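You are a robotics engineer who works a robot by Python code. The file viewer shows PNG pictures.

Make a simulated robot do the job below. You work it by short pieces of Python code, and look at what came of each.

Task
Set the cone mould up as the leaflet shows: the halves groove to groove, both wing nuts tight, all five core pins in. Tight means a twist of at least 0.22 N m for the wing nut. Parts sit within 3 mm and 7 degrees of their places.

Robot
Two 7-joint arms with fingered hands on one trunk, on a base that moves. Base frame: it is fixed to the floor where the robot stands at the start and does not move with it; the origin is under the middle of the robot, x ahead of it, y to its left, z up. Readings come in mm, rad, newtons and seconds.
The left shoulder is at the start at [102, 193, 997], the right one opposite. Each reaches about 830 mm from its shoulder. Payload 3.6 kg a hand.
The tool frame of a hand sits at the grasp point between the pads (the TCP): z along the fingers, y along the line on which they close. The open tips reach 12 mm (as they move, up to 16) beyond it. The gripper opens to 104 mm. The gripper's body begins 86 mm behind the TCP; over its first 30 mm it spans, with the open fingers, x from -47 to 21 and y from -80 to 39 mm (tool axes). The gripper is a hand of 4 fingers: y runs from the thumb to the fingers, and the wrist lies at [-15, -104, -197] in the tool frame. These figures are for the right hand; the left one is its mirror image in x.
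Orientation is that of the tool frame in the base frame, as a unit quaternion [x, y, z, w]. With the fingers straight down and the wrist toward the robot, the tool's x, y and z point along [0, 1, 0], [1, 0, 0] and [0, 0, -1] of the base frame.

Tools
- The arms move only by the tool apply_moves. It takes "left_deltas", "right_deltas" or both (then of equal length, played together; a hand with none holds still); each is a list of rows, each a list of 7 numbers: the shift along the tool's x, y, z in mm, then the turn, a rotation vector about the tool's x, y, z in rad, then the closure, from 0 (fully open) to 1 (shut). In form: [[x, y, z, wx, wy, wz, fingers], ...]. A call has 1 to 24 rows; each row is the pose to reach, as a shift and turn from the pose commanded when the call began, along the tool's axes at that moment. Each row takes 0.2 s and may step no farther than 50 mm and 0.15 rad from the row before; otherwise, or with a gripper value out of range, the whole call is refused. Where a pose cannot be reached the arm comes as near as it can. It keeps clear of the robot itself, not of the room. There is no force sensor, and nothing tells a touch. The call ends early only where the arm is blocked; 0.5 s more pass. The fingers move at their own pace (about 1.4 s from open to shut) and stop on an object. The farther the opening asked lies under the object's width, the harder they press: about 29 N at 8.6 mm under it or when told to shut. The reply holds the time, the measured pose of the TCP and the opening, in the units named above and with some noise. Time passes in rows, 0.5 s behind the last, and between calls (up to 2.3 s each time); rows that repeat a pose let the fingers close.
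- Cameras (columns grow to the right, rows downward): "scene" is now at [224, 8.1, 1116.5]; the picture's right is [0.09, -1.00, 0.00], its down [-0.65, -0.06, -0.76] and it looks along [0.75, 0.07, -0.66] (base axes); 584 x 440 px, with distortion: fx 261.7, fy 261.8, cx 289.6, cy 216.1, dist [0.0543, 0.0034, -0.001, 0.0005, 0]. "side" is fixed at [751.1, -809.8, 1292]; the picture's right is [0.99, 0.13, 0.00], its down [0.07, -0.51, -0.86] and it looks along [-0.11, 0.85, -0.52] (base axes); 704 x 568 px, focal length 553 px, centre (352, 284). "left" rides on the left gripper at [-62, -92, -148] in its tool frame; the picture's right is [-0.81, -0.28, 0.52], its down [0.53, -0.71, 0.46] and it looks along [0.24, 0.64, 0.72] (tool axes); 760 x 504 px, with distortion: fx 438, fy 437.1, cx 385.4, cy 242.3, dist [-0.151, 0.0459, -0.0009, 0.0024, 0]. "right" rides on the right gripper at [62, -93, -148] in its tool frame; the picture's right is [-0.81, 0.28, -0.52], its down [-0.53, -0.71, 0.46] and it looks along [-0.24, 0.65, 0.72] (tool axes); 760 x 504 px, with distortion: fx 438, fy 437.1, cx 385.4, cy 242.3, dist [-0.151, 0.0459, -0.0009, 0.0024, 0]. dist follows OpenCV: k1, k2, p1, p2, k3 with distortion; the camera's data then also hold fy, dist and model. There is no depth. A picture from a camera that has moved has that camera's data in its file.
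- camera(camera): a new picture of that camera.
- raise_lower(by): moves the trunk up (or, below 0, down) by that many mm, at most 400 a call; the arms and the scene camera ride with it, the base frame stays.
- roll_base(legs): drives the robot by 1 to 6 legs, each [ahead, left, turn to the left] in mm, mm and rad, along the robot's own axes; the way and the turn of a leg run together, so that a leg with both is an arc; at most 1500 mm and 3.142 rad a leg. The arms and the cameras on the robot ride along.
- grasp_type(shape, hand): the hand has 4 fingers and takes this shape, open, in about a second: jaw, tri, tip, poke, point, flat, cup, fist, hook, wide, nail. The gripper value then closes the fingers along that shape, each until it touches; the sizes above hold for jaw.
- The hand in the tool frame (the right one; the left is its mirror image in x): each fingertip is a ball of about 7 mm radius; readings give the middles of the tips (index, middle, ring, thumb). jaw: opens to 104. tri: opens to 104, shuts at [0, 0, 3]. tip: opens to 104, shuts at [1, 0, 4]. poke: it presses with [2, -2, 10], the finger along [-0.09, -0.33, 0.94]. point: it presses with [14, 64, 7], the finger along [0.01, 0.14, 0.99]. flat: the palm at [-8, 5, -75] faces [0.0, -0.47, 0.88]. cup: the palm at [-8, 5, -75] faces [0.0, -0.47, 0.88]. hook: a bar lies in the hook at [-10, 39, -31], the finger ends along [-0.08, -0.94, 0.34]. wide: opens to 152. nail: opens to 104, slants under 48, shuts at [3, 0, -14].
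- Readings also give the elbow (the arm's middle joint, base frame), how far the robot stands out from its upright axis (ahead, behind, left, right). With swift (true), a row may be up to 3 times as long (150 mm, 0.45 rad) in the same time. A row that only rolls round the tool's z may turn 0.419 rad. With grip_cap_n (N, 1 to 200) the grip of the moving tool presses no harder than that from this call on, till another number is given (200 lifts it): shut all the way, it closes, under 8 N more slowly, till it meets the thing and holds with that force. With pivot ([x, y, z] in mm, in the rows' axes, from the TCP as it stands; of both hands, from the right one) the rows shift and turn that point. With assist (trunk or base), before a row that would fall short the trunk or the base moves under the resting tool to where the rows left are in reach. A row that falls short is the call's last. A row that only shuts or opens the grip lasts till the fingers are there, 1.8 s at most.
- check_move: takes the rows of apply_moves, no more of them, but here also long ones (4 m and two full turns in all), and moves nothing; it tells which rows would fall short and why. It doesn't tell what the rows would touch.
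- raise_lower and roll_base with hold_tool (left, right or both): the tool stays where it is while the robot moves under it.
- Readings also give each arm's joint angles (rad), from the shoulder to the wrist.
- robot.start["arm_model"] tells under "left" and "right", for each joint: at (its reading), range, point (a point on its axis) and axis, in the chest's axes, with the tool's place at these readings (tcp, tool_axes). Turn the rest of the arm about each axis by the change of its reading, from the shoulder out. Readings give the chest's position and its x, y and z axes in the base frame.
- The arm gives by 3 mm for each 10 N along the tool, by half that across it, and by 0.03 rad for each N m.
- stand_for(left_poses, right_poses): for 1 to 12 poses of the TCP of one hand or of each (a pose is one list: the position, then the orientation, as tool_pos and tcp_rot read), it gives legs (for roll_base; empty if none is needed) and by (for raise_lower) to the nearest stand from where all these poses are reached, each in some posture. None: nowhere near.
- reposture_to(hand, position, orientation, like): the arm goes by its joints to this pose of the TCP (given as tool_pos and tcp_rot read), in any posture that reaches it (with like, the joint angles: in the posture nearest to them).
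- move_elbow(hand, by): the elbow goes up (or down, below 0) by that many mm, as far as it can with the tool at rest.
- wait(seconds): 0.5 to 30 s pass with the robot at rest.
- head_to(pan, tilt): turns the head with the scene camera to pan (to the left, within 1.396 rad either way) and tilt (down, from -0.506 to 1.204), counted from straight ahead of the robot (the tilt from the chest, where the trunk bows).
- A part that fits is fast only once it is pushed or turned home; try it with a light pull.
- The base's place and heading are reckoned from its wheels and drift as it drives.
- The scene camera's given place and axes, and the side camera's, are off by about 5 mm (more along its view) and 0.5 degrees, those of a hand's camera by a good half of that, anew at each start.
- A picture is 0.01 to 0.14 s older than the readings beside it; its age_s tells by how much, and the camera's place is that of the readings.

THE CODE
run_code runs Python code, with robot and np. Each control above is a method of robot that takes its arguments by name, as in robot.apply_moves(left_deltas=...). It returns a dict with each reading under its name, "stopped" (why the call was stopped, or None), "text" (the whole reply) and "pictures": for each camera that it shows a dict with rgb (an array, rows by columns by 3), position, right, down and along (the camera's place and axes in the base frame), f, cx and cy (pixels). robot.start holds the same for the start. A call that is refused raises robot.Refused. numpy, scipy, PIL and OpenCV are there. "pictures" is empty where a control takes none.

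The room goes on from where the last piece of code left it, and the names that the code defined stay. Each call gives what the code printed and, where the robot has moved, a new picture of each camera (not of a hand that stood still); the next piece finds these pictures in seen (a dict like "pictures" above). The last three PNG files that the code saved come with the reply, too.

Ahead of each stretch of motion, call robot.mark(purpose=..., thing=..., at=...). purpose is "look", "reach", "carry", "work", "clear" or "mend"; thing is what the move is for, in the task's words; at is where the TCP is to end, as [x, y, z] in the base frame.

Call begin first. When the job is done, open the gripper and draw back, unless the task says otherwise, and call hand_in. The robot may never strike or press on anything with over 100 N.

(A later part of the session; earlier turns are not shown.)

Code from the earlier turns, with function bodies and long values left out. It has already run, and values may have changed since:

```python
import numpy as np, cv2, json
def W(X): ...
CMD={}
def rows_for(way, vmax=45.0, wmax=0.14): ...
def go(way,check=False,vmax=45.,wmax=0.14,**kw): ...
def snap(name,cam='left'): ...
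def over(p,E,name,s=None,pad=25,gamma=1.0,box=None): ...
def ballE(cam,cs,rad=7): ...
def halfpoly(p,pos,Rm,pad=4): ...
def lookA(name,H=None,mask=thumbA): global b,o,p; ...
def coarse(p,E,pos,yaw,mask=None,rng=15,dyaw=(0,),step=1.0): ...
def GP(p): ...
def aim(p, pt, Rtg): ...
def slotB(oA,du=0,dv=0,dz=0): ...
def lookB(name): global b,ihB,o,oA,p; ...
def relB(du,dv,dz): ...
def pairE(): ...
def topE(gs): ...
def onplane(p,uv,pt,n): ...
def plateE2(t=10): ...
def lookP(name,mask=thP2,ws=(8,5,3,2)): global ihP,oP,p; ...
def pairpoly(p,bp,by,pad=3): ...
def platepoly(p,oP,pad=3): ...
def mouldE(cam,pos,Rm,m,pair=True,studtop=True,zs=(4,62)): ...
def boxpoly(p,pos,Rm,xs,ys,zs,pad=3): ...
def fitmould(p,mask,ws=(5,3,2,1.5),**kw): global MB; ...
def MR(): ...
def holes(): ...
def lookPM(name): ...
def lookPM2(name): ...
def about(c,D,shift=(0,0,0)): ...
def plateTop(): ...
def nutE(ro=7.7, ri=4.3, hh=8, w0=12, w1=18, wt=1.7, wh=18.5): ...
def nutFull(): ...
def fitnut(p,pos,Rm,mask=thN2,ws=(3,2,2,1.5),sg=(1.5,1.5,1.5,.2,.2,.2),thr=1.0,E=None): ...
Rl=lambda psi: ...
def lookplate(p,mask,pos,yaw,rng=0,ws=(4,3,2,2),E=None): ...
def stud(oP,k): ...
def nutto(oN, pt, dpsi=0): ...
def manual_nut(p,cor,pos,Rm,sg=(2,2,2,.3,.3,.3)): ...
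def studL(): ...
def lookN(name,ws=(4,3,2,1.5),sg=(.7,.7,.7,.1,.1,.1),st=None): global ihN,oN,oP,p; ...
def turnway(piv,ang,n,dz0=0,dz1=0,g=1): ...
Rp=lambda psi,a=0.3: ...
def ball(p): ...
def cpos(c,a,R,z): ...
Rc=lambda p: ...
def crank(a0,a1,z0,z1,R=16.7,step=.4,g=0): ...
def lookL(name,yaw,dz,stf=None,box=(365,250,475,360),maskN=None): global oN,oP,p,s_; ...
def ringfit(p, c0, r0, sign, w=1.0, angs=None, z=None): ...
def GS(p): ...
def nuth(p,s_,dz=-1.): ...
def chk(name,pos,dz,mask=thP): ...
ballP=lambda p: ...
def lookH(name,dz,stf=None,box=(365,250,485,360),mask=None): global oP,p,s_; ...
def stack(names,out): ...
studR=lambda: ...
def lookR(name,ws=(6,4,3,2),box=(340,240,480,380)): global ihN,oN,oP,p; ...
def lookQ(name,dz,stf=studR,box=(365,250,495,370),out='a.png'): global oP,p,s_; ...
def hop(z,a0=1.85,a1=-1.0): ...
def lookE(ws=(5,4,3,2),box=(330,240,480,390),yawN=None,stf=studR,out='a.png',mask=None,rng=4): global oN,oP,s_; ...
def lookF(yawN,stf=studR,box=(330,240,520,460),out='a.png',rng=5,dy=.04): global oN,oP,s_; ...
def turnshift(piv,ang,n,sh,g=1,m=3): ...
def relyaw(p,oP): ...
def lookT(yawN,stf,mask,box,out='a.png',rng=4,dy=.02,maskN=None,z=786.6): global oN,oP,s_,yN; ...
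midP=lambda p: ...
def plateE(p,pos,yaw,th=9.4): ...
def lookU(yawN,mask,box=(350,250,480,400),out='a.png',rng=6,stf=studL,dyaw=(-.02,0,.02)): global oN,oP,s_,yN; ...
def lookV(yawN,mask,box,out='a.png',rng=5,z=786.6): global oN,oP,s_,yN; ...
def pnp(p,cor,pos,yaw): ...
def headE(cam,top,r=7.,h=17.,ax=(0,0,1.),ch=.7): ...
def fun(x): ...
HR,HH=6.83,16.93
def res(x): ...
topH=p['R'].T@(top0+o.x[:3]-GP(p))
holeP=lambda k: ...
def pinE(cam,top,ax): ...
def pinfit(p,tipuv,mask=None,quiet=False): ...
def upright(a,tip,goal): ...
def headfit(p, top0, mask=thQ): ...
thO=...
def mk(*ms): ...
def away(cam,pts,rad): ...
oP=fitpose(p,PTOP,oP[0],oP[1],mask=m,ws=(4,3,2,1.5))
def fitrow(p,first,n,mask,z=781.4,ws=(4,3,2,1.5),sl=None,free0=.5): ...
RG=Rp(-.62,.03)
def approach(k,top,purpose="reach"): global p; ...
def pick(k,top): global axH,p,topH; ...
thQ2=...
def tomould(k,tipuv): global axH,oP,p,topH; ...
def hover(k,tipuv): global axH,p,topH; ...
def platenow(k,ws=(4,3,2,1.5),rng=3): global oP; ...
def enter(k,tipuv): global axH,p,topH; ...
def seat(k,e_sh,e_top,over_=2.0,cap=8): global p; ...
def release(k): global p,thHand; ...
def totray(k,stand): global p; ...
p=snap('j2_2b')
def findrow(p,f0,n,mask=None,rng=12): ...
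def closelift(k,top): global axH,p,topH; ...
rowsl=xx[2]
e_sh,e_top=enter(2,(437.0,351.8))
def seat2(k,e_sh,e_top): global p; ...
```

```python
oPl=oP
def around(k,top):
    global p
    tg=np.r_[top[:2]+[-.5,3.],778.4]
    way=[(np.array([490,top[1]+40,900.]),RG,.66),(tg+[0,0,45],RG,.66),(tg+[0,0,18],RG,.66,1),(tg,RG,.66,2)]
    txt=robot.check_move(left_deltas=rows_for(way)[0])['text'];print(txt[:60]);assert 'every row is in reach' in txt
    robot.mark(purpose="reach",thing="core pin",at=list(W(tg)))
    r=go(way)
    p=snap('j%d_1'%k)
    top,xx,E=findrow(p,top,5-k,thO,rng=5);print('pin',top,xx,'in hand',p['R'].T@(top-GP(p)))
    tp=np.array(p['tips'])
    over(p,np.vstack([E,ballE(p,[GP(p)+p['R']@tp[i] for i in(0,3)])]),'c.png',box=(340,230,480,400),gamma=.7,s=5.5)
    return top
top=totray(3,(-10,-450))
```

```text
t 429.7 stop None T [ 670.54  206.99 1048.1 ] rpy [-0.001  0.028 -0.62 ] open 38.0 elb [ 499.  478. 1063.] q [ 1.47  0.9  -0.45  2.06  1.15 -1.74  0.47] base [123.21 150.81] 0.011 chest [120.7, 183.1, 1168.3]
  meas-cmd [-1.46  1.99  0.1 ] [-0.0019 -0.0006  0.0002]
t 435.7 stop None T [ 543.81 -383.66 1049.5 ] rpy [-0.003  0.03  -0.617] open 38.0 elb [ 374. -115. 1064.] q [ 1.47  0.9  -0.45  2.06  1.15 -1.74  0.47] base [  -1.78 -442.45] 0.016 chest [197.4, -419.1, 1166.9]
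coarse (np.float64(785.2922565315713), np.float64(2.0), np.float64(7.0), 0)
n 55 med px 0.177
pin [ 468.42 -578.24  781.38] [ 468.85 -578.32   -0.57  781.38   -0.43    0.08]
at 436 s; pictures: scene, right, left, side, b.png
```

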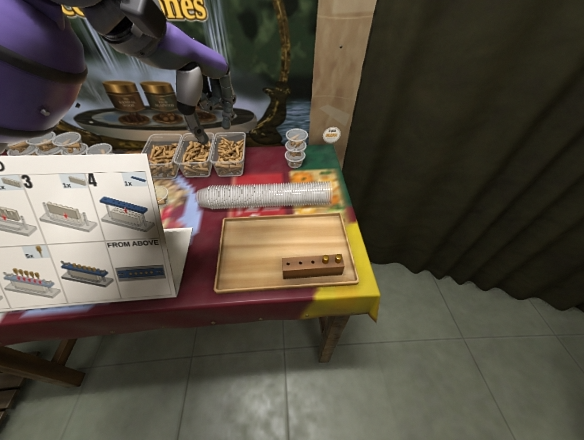

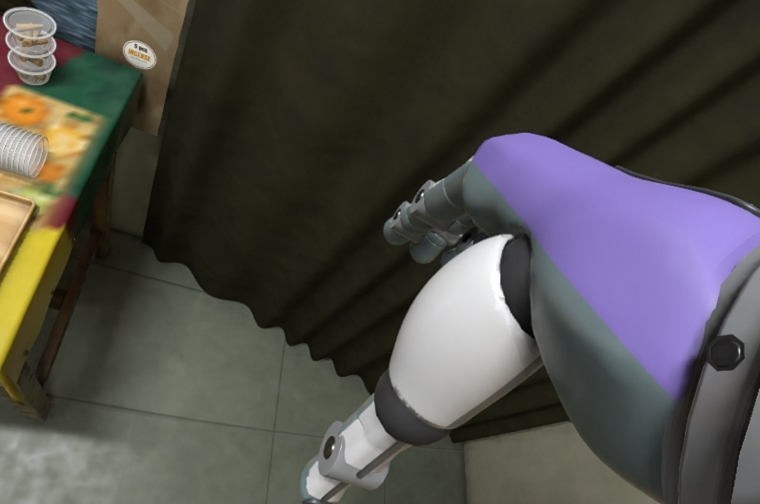

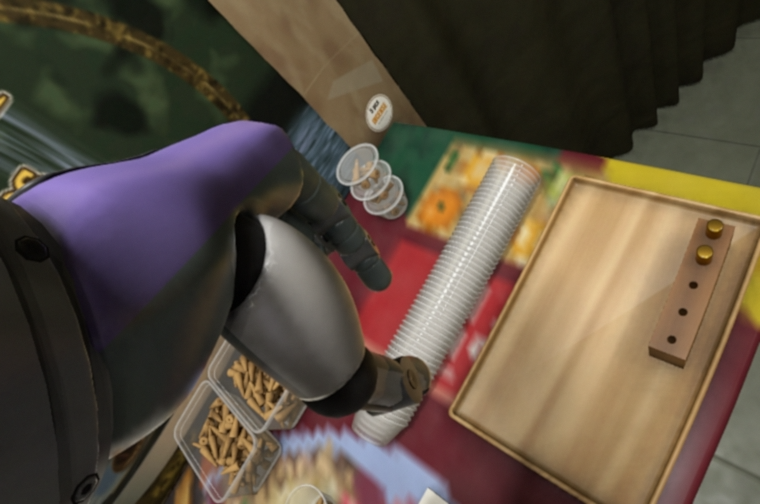

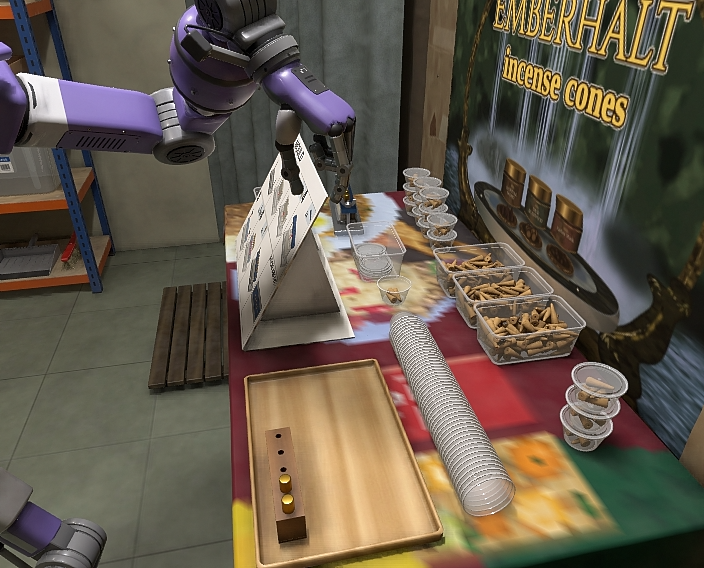

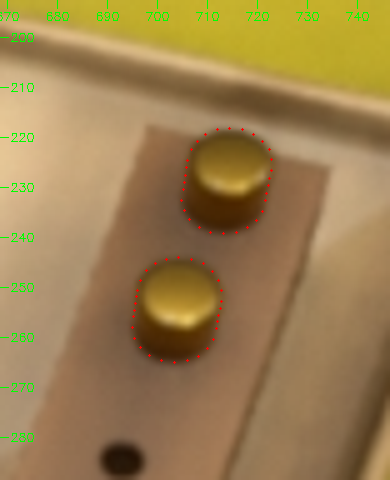

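```python
top=around(3,top)
```

```text
every row is in reach
left fingertips at the last pose, as n
t 438.1 stop None T [ 469.62 -576.69  776.8 ] rpy [-0.003  0.03  -0.617] open 38.0 elb [ 331. -230.  934.] q [ 1.12  0.46 -1.01  1.9   0.34 -1.37  0.79] base [  -1.85 -442.64] 0.016 chest [197.1, -419.3, 1167.2]
  meas-cmd [ 1.7  -1.45 -1.6 ] [-0.0025  0.0013  0.003 ]
coarse (np.float64(492.5699611394537), np.float64(2.0), np.float64(1.0), 0)
n 57 med px 0.223
pin [ 469.47 -577.1   781.9 ] [ 469.83 -577.45   -0.6   781.9    -0.36    0.36] in hand [ 1.4  -1.96 -3.26]
at 438 s; pictures: scene, left, side, c.png
```

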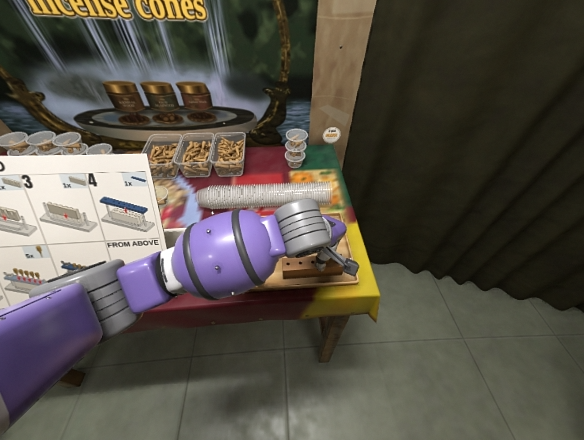

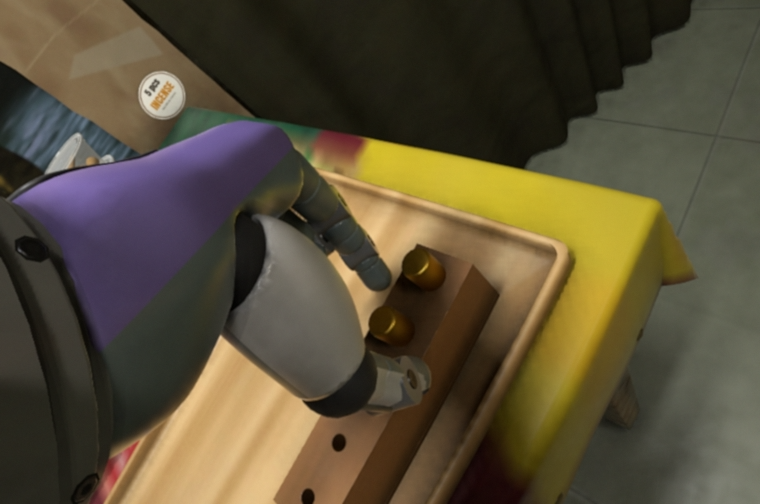

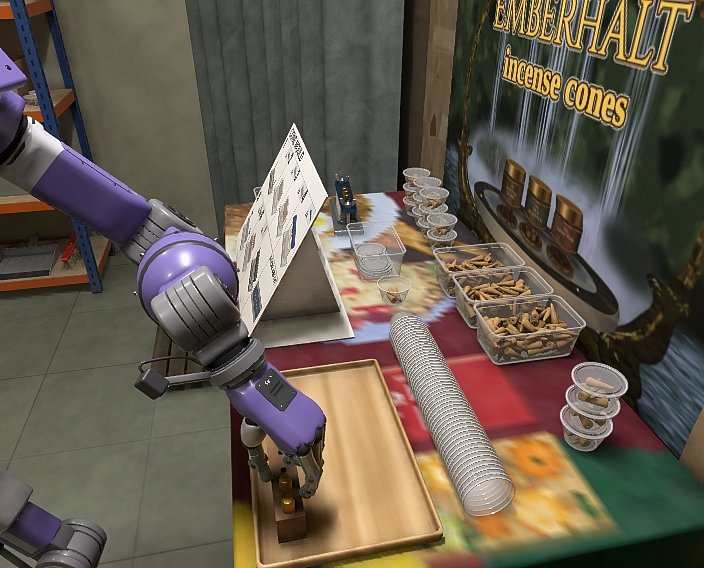

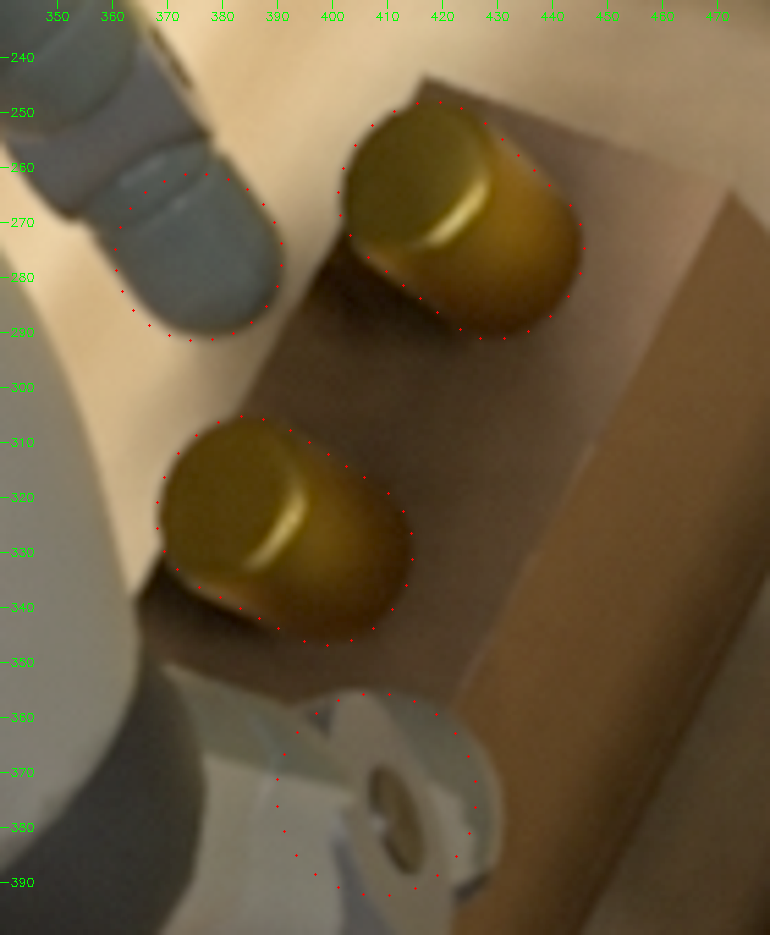

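```python
rowref=np.r_[top[:2],781.4]-3*np.array([rowsl,-27.42,0])
closelift(3,top-p['R']@np.array([.3,0,0]))
```

```text
err [ 1.6  -1.46 -0.66]
t 440.5 stop None T [ 470.07 -574.2   777.6 ] rpy [-0.003  0.03  -0.617] open 8.7 elb [ 334. -225.  931.] q [ 1.11  0.47 -1.01  1.91  0.35 -1.37  0.79] base [  -1.85 -442.64] 0.016 chest [197.2, -419.3, 1167.2]
  meas-cmd [ 1.82 -0.68 -0.8 ] [-0.0025  0.0013  0.003 ]
[-0.4, 8.7, 4.1] [0.5, -15.1, 2.9]
n 45 med px 0.207
top in hand [-0.32 -3.12 -2.46] [ 467.32 -577.12  781.44]
t 441.8 stop None T [ 468.2  -574.39  827.7 ] rpy [-0.003  0.03  -0.617] open 8.7 elb [ 346. -229.  939.] q [ 1.18  0.46 -0.96  2.    0.42 -1.51  0.78] base [  -1.85 -442.64] 0.016 chest [197.1, -419.3, 1167.2]
  meas-cmd [-0.05 -0.88 -0.7 ] [-0.0025  0.0013  0.003 ]
[-0.4, 8.7, 4.1] [0.5, -15.1, 2.9]
at 442 s; pictures: scene, left, side, a.png, b.png
```

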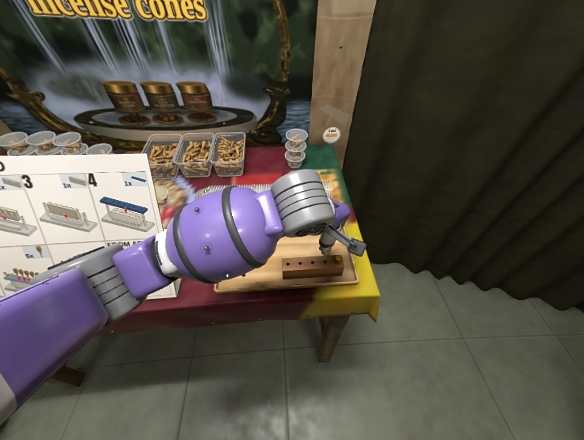

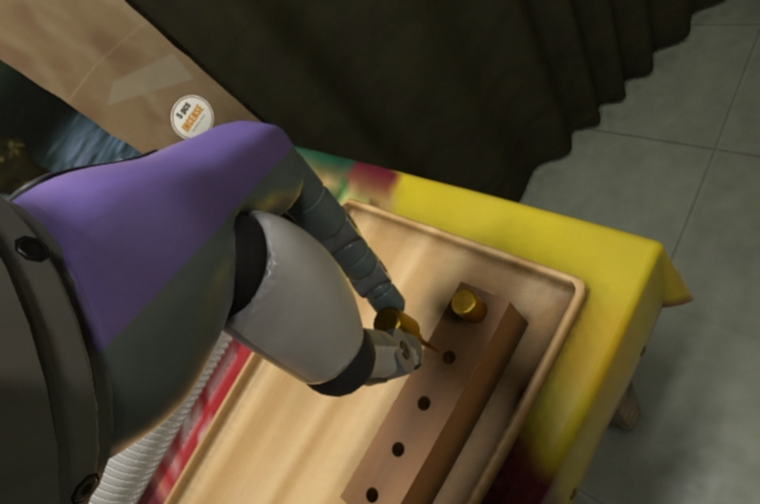

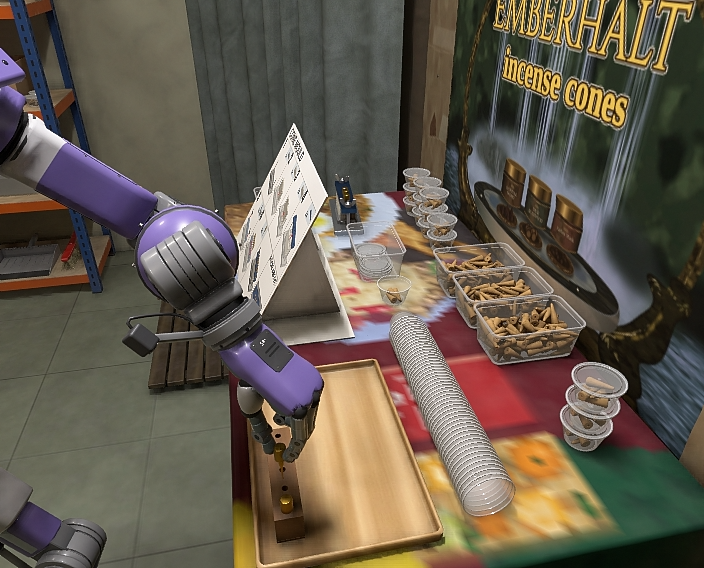

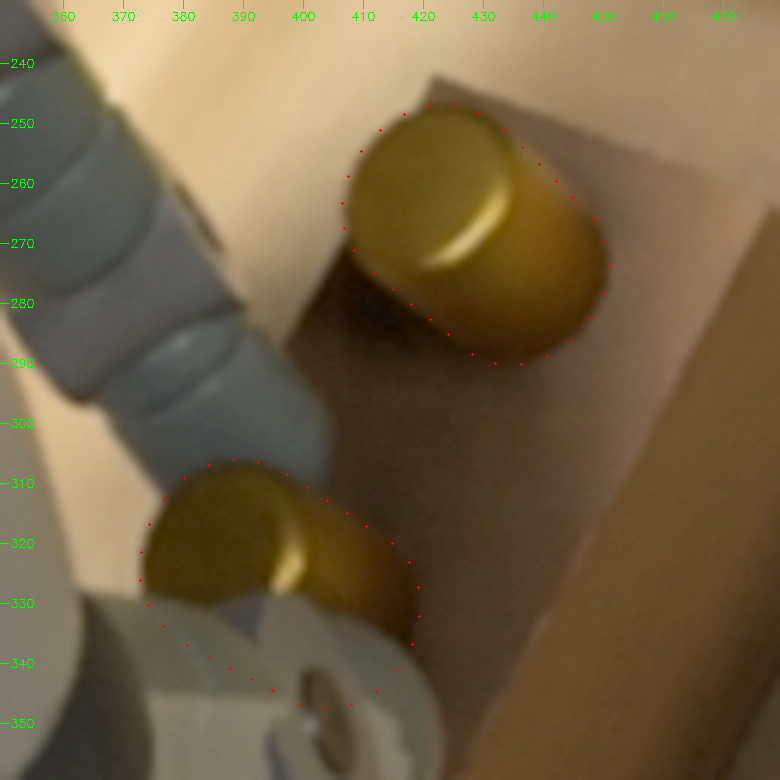

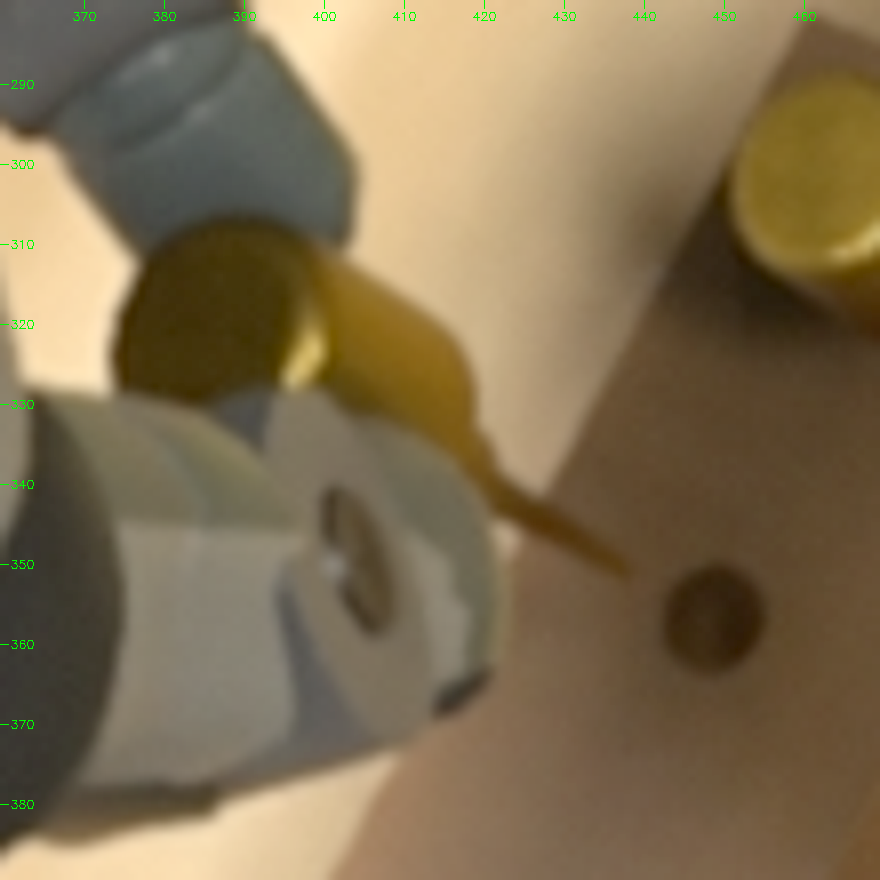

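```python
tomould(3,(438.2,351.0))
```

```text
n 16 med px 0.183
 top in hand [-0.11 -2.64 -1.93] axis [0.008, 0.004, 1.0] tip in hand [-0.37 -1.36 48.86]
axis in hand [0.005, -0.025, -1.0]
t 443.9 stop None T [ 540.55 -386.33 1066.3 ] rpy [ 0.003  0.028 -0.617] open 8.7 elb [ 378. -113. 1081.] q [ 1.56  0.92 -0.5   2.05  1.2  -1.76  0.5 ] base [  -1.85 -442.64] 0.016 chest [197.3, -420.0, 1164.9]
  meas-cmd [ 0.55 -1.33 -1.7 ] [-0.     0.003  0.003]
t 449.9 stop None T [ 682.47  213.84 1065.8 ] rpy [ 0.003  0.028 -0.624] open 7.1 elb [ 523.  486. 1077.] q [ 1.56  0.92 -0.5   2.05  1.19 -1.76  0.5 ] base [139.19 161.97] 0.008 chest [131.6, 197.0, 1166.9]
[-1.0, 8.1, 4.3] [0.0, -13.9, 3.1]
coarse (np.float64(1503.210240390039), np.float64(8.0), np.float64(6.0), 0)
n 83 med px 0.248
 pos [710.5  246.26 786.6 ] yaw -0.1049 tilt 0.0000 0.0000 sd [0.067 0.091 0.001 0.002 0.    0.   ]
at 450 s; pictures: scene, right, left, side, b.png, a.png, c.png
```

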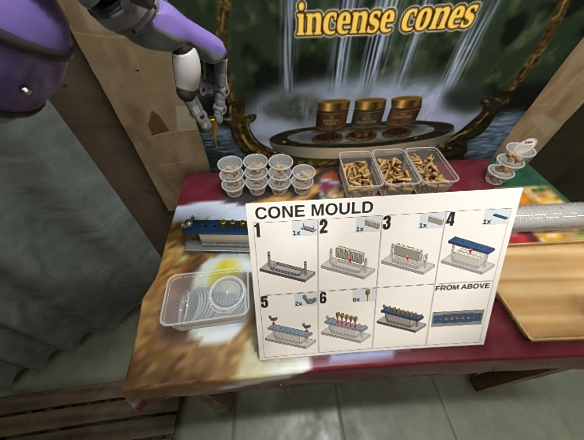

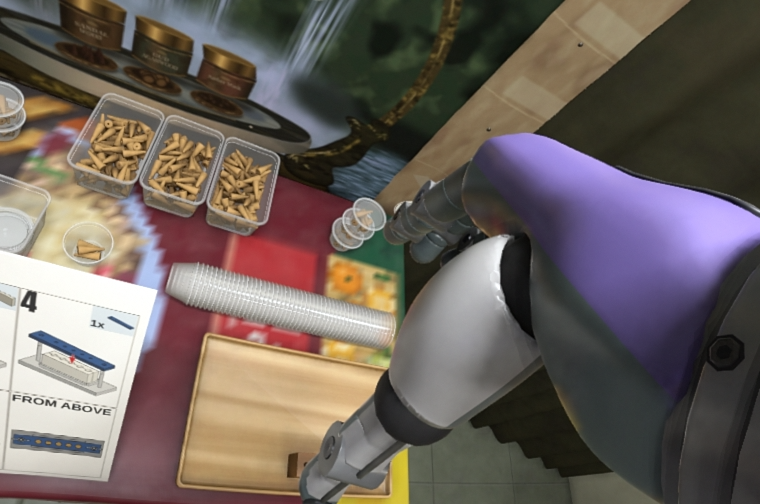

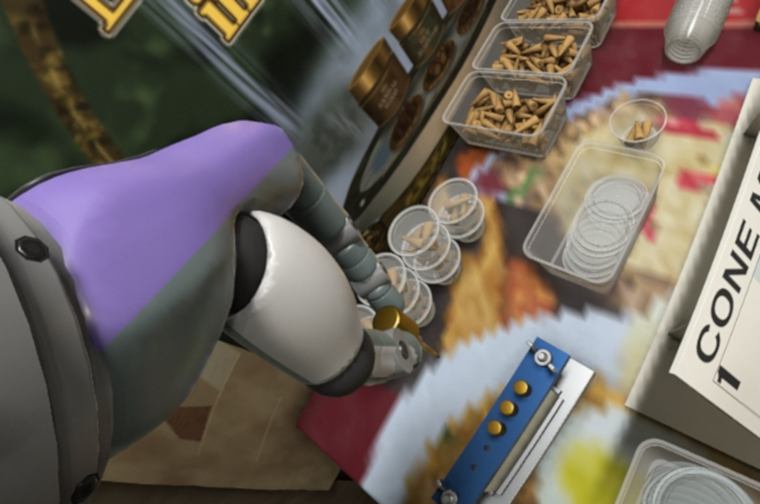

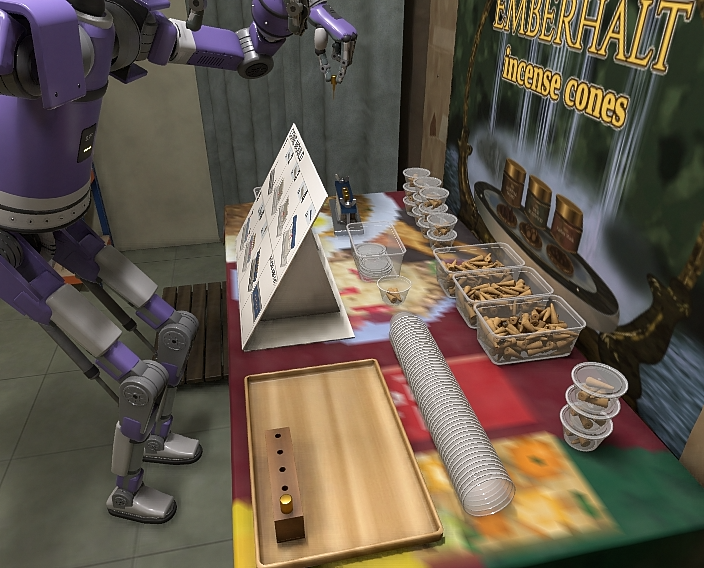

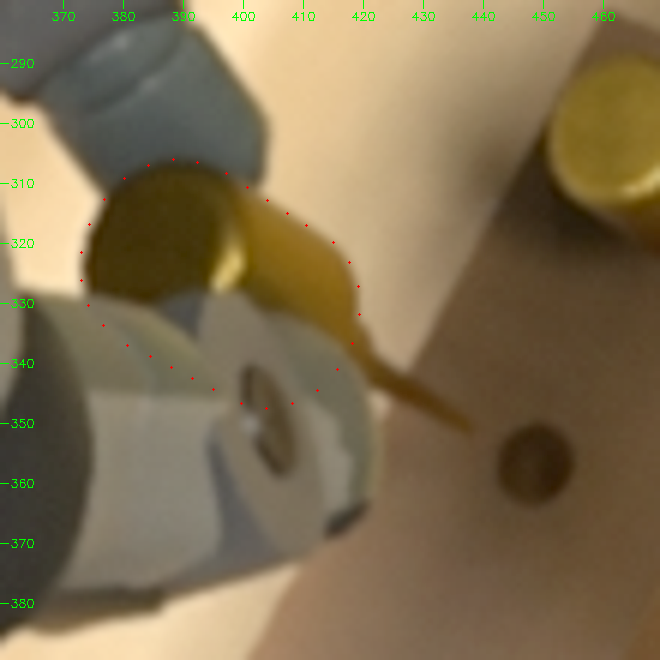

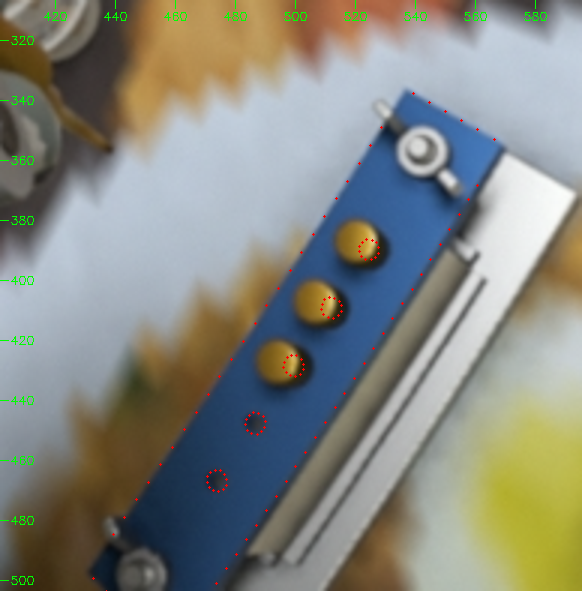

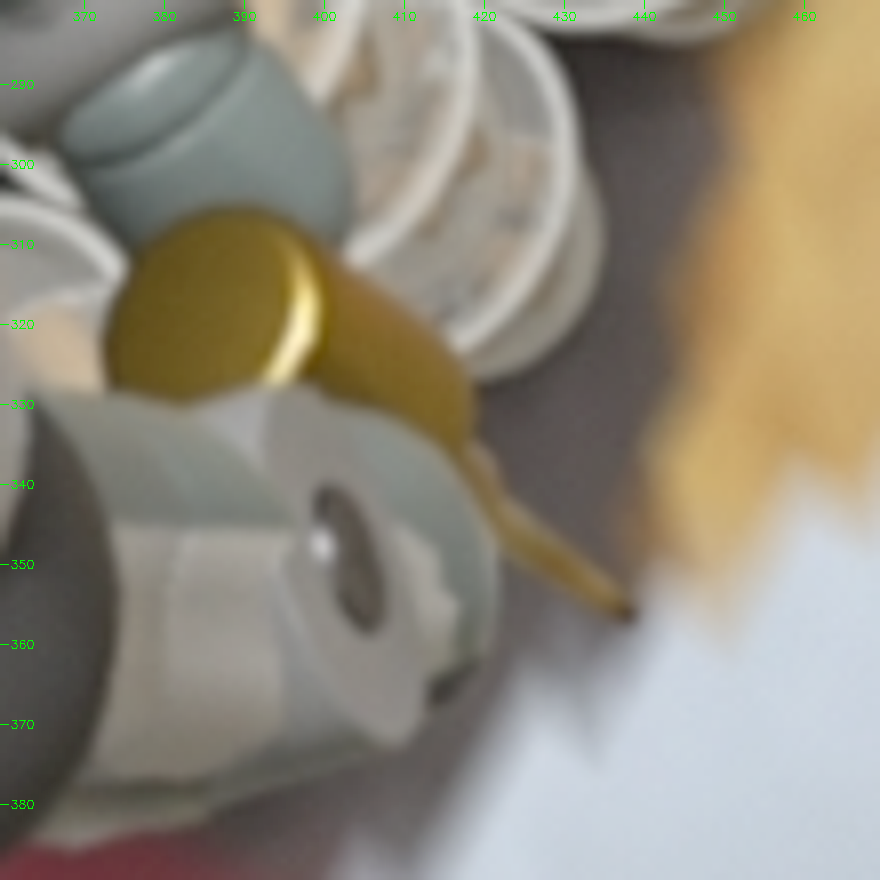

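```python
hover(3,(438.6,356.5))
```

```text
n 15 med px 0.227
 top in hand [ 0.2  -2.11 -2.25] axis [0.054, -0.053, 0.997] tip in hand [ 0.63 -4.53 48.49]
[713.76 271.09 839.99]
t 451.6 stop None T [712.62 270.46 839.4 ] rpy [-0.006 -0.048 -0.624] open 7.7 elb [ 426.  553. 1016.] q [ 0.81  1.09 -0.43  1.96  0.94 -0.99  0.29] base [139.12 162.09] 0.008 chest [131.4, 196.7, 1166.9]
  meas-cmd [-1.14 -0.63 -0.59] [ 0.0019 -0.0019  0.0001]
[-1.3, 9.1, 3.9] [0.0, -13.9, 3.1]
at 452 s; pictures: scene, left, side, b.png, c.png
```

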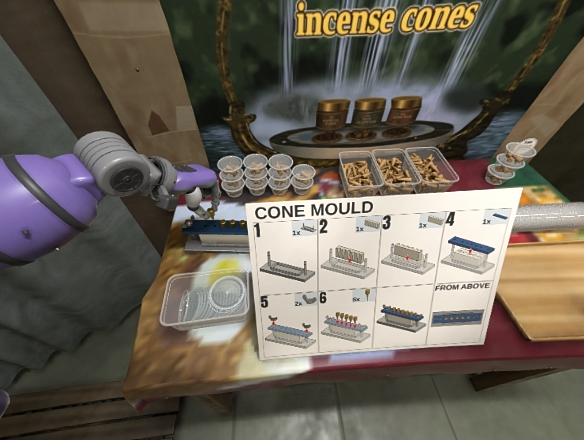

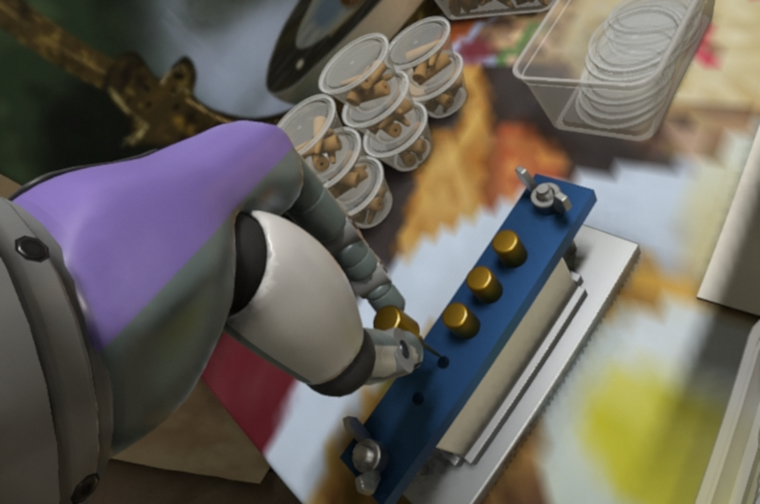

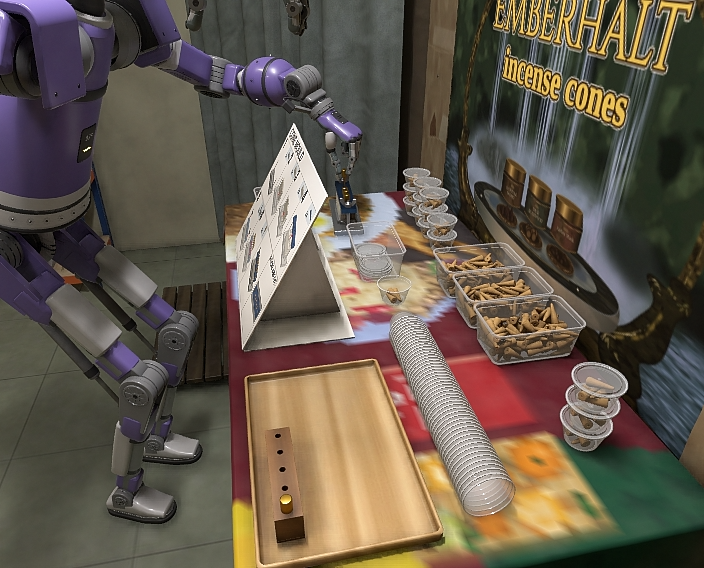

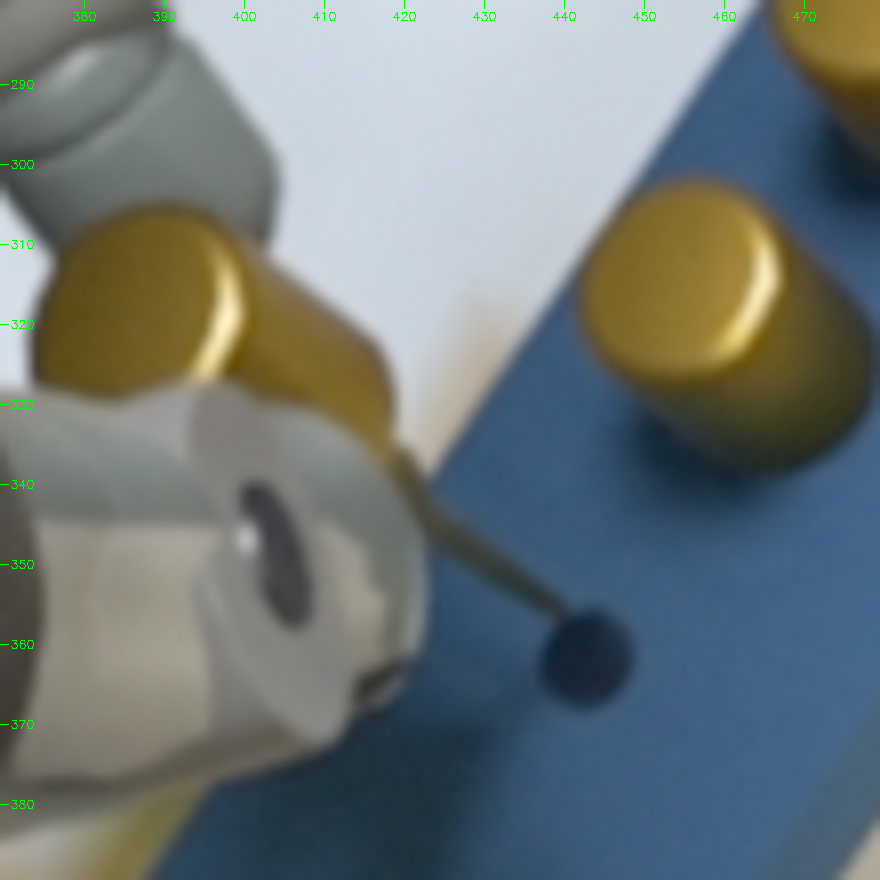

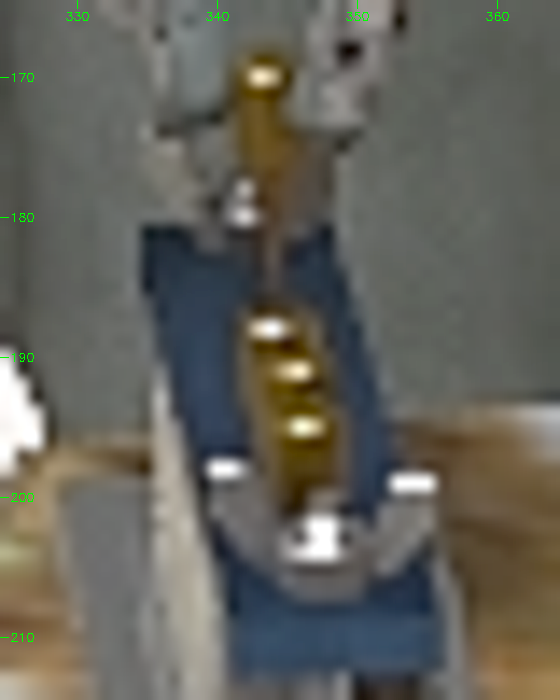

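```python
e_sh,e_top=enter(3,(439.9,356.3))
```

```text
coarse (np.float64(694.5053207346787), np.float64(0.0), np.float64(2.0), 0)
n 67 med px 0.113
 pos [710.71 247.6  785.89] yaw -0.1056 tilt -0.0000 0.0000 sd [0.188 0.066 0.334 0.001 0.    0.   ]
n 16 med px 0.167
 top in hand [-0.1  -1.43 -1.79] axis [0.009, 0.002, 1.0] tip in hand [-0.15 -4.2  48.93]
tip-hole [ 0.03 -1.48  5.21] top-hole [ 0.51 -1.4  56.01]
[-0.49  1.4  -0.2 ]
t 452.9 stop None T [712.99 271.82 820.1 ] rpy [-0.002 -0.053 -0.624] open 7.7 elb [ 420.  553. 1009.] q [ 0.77  1.07 -0.44  1.93  0.9  -0.94  0.28] base [139.12 162.09] 0.008 chest [131.5, 196.8, 1166.9]
  meas-cmd [-0.28 -0.68  1.31] [0.0001 0.0012 0.0002]
[-1.3, 9.1, 3.9] [0.0, -13.9, 3.1]
coarse (np.float64(475.5159410783503), np.float64(0.0), np.float64(0.0), 0)
n 52 med px 0.12
 pos [710.02 247.43 786.78] yaw -0.1049 tilt -0.0000 0.0000 sd [0.127 0.065 0.202 0.001 0.    0.   ]
top-hole [ 0.59  0.47 35.65] shoulder-hole [0.5  0.43 9.65] at rim [0.47 0.41 0.  ]
at 453 s; pictures: scene, left, side, a.png, b.png
```

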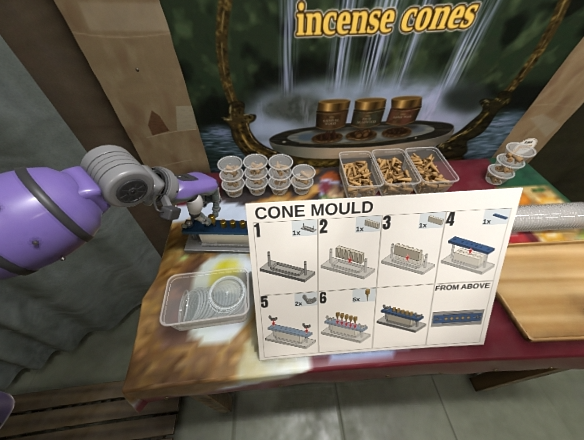

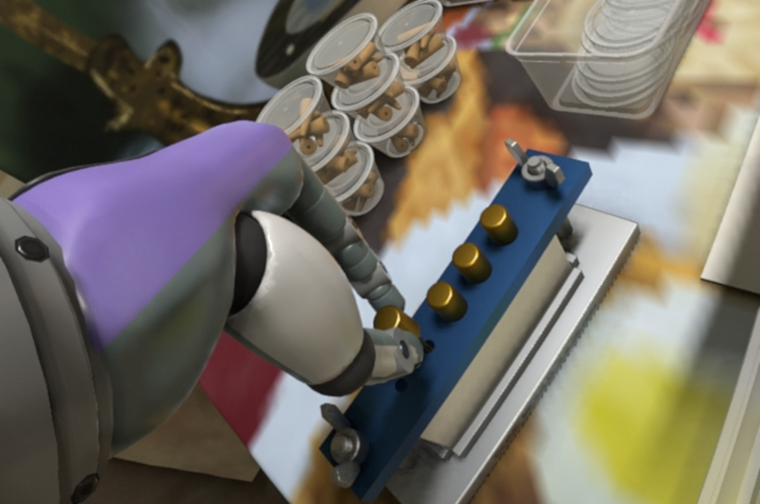

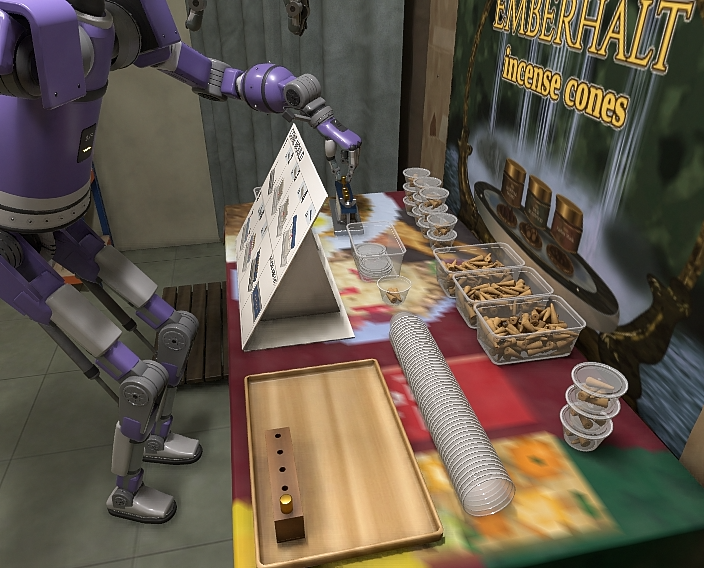

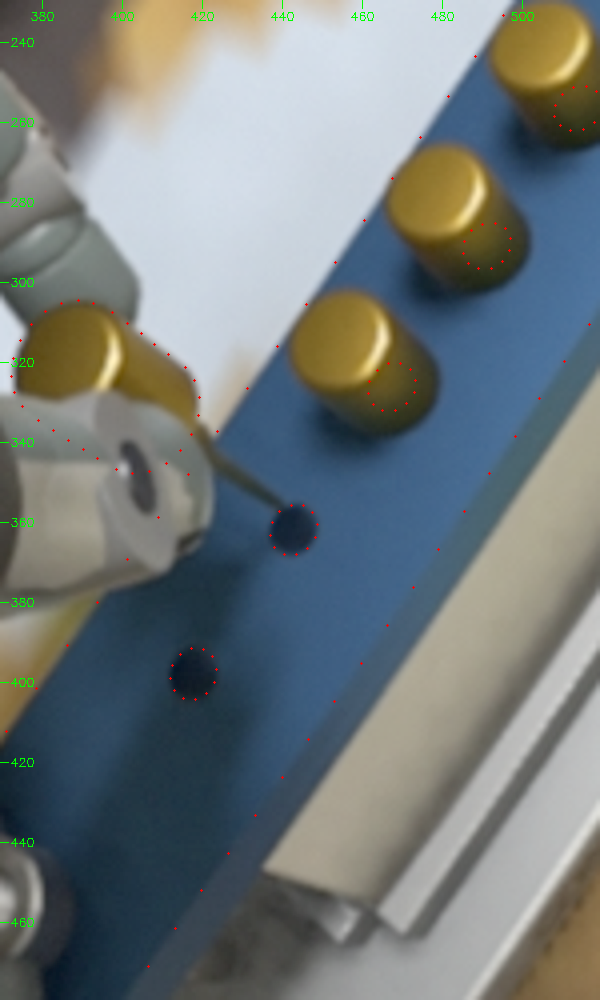

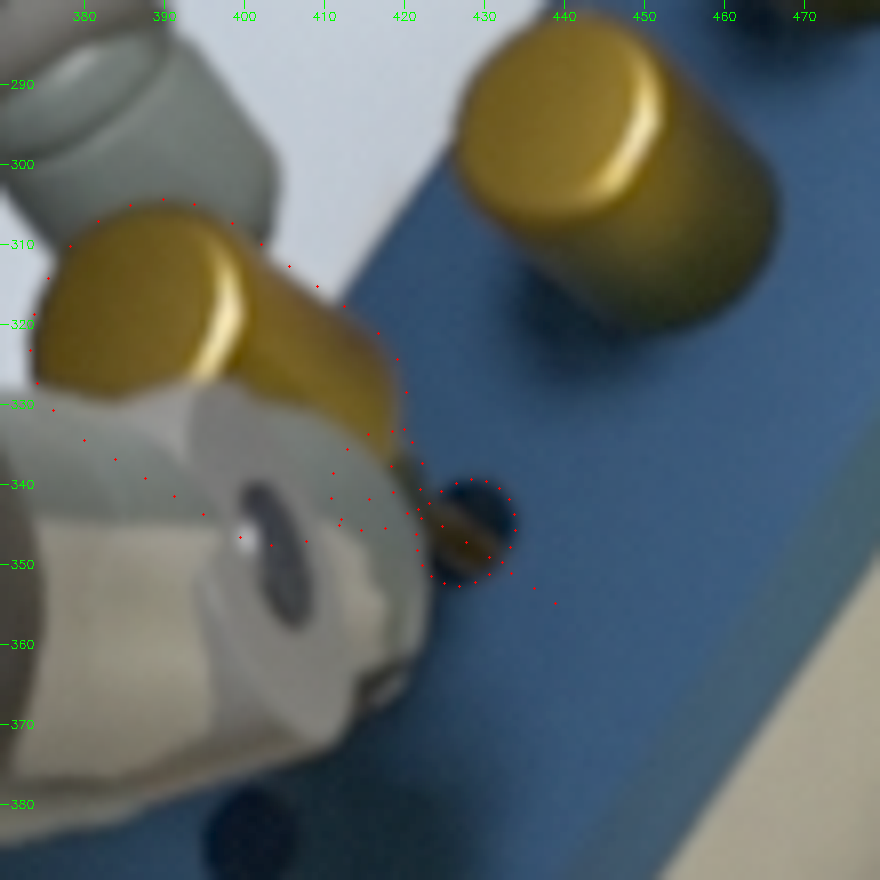

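```python
seat2(3,e_sh+[0,.2,0],e_top)
```

```text
t 454.1 stop None T [713.35 272.86 798.2 ] rpy [-0.005 -0.056 -0.627] open 7.7 elb [416. 547. 998.] q [ 0.75  1.05 -0.45  1.9   0.87 -0.9   0.27] base [139.22 162.06] 0.008 chest [131.4, 196.7, 1166.9]
  meas-cmd [0.59 0.99 0.14] [-0.0036 -0.     -0.0026]
[-1.3, 9.1, 3.9] [0.0, -13.9, 3.1]
coarse (np.float64(295.35133059086644), np.float64(1.0), np.float64(0.0), 0)
n 36 med px 0.086
 pos [710.17 246.92 787.14] yaw -0.1055 tilt 0.0000 0.0000 sd [0.117 0.101 0.163 0.001 0.    0.   ]
top-hole by hand [-0.11 -0.28 15.48]
n 15 med px 0.167
 head offset [ 0.08  0.23 -0.84 -0.   -0.01] sd [0.24 0.1  0.31 0.01 0.01]
t 455.3 stop None T [713.21 271.53 833.7 ] rpy [-0.002 -0.056 -0.627] open 34.2 elb [ 420.  554. 1014.] q [ 0.79  1.09 -0.43  1.95  0.92 -0.97  0.29] base [139.12 162.09] 0.008 chest [131.5, 196.7, 1166.9]
  meas-cmd [ 0.44 -0.34  1.64] [-0.0011 -0.0013 -0.0026]
coarse (np.float64(371.40624714573926), np.float64(-1.0), np.float64(2.0), 0)
n 40 med px 0.142
 pos [708.33 249.82 787.94] yaw -0.1067 tilt 0.0000 0.0000 sd [0.129 0.121 0.229 0.001 0.    0.   ]
n 29 med px 0.27
 head offset [-0.09 -0.45 -0.23 -0.01  0.01] sd [0.2  0.15 0.35 0.01 0.01]
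n 28 med px 0.274
 head offset [ 0.26  0.09  0.11 -0.01  0.  ] sd [0.22 0.12 0.36 0.01 0.01]
n 28 med px 0.217
 head offset [ 0.03 -0.47 -0.4  -0.01  0.  ] sd [0.23 0.1  0.38 0.01 0.01]
n 19 med px 0.164
 head offset [ 0.04 -0.12 -0.4  -0.    0.01] sd [0.24 0.1  0.4  0.01 0.01]
at 455 s; pictures: scene, left, side, b.png, a.png
```

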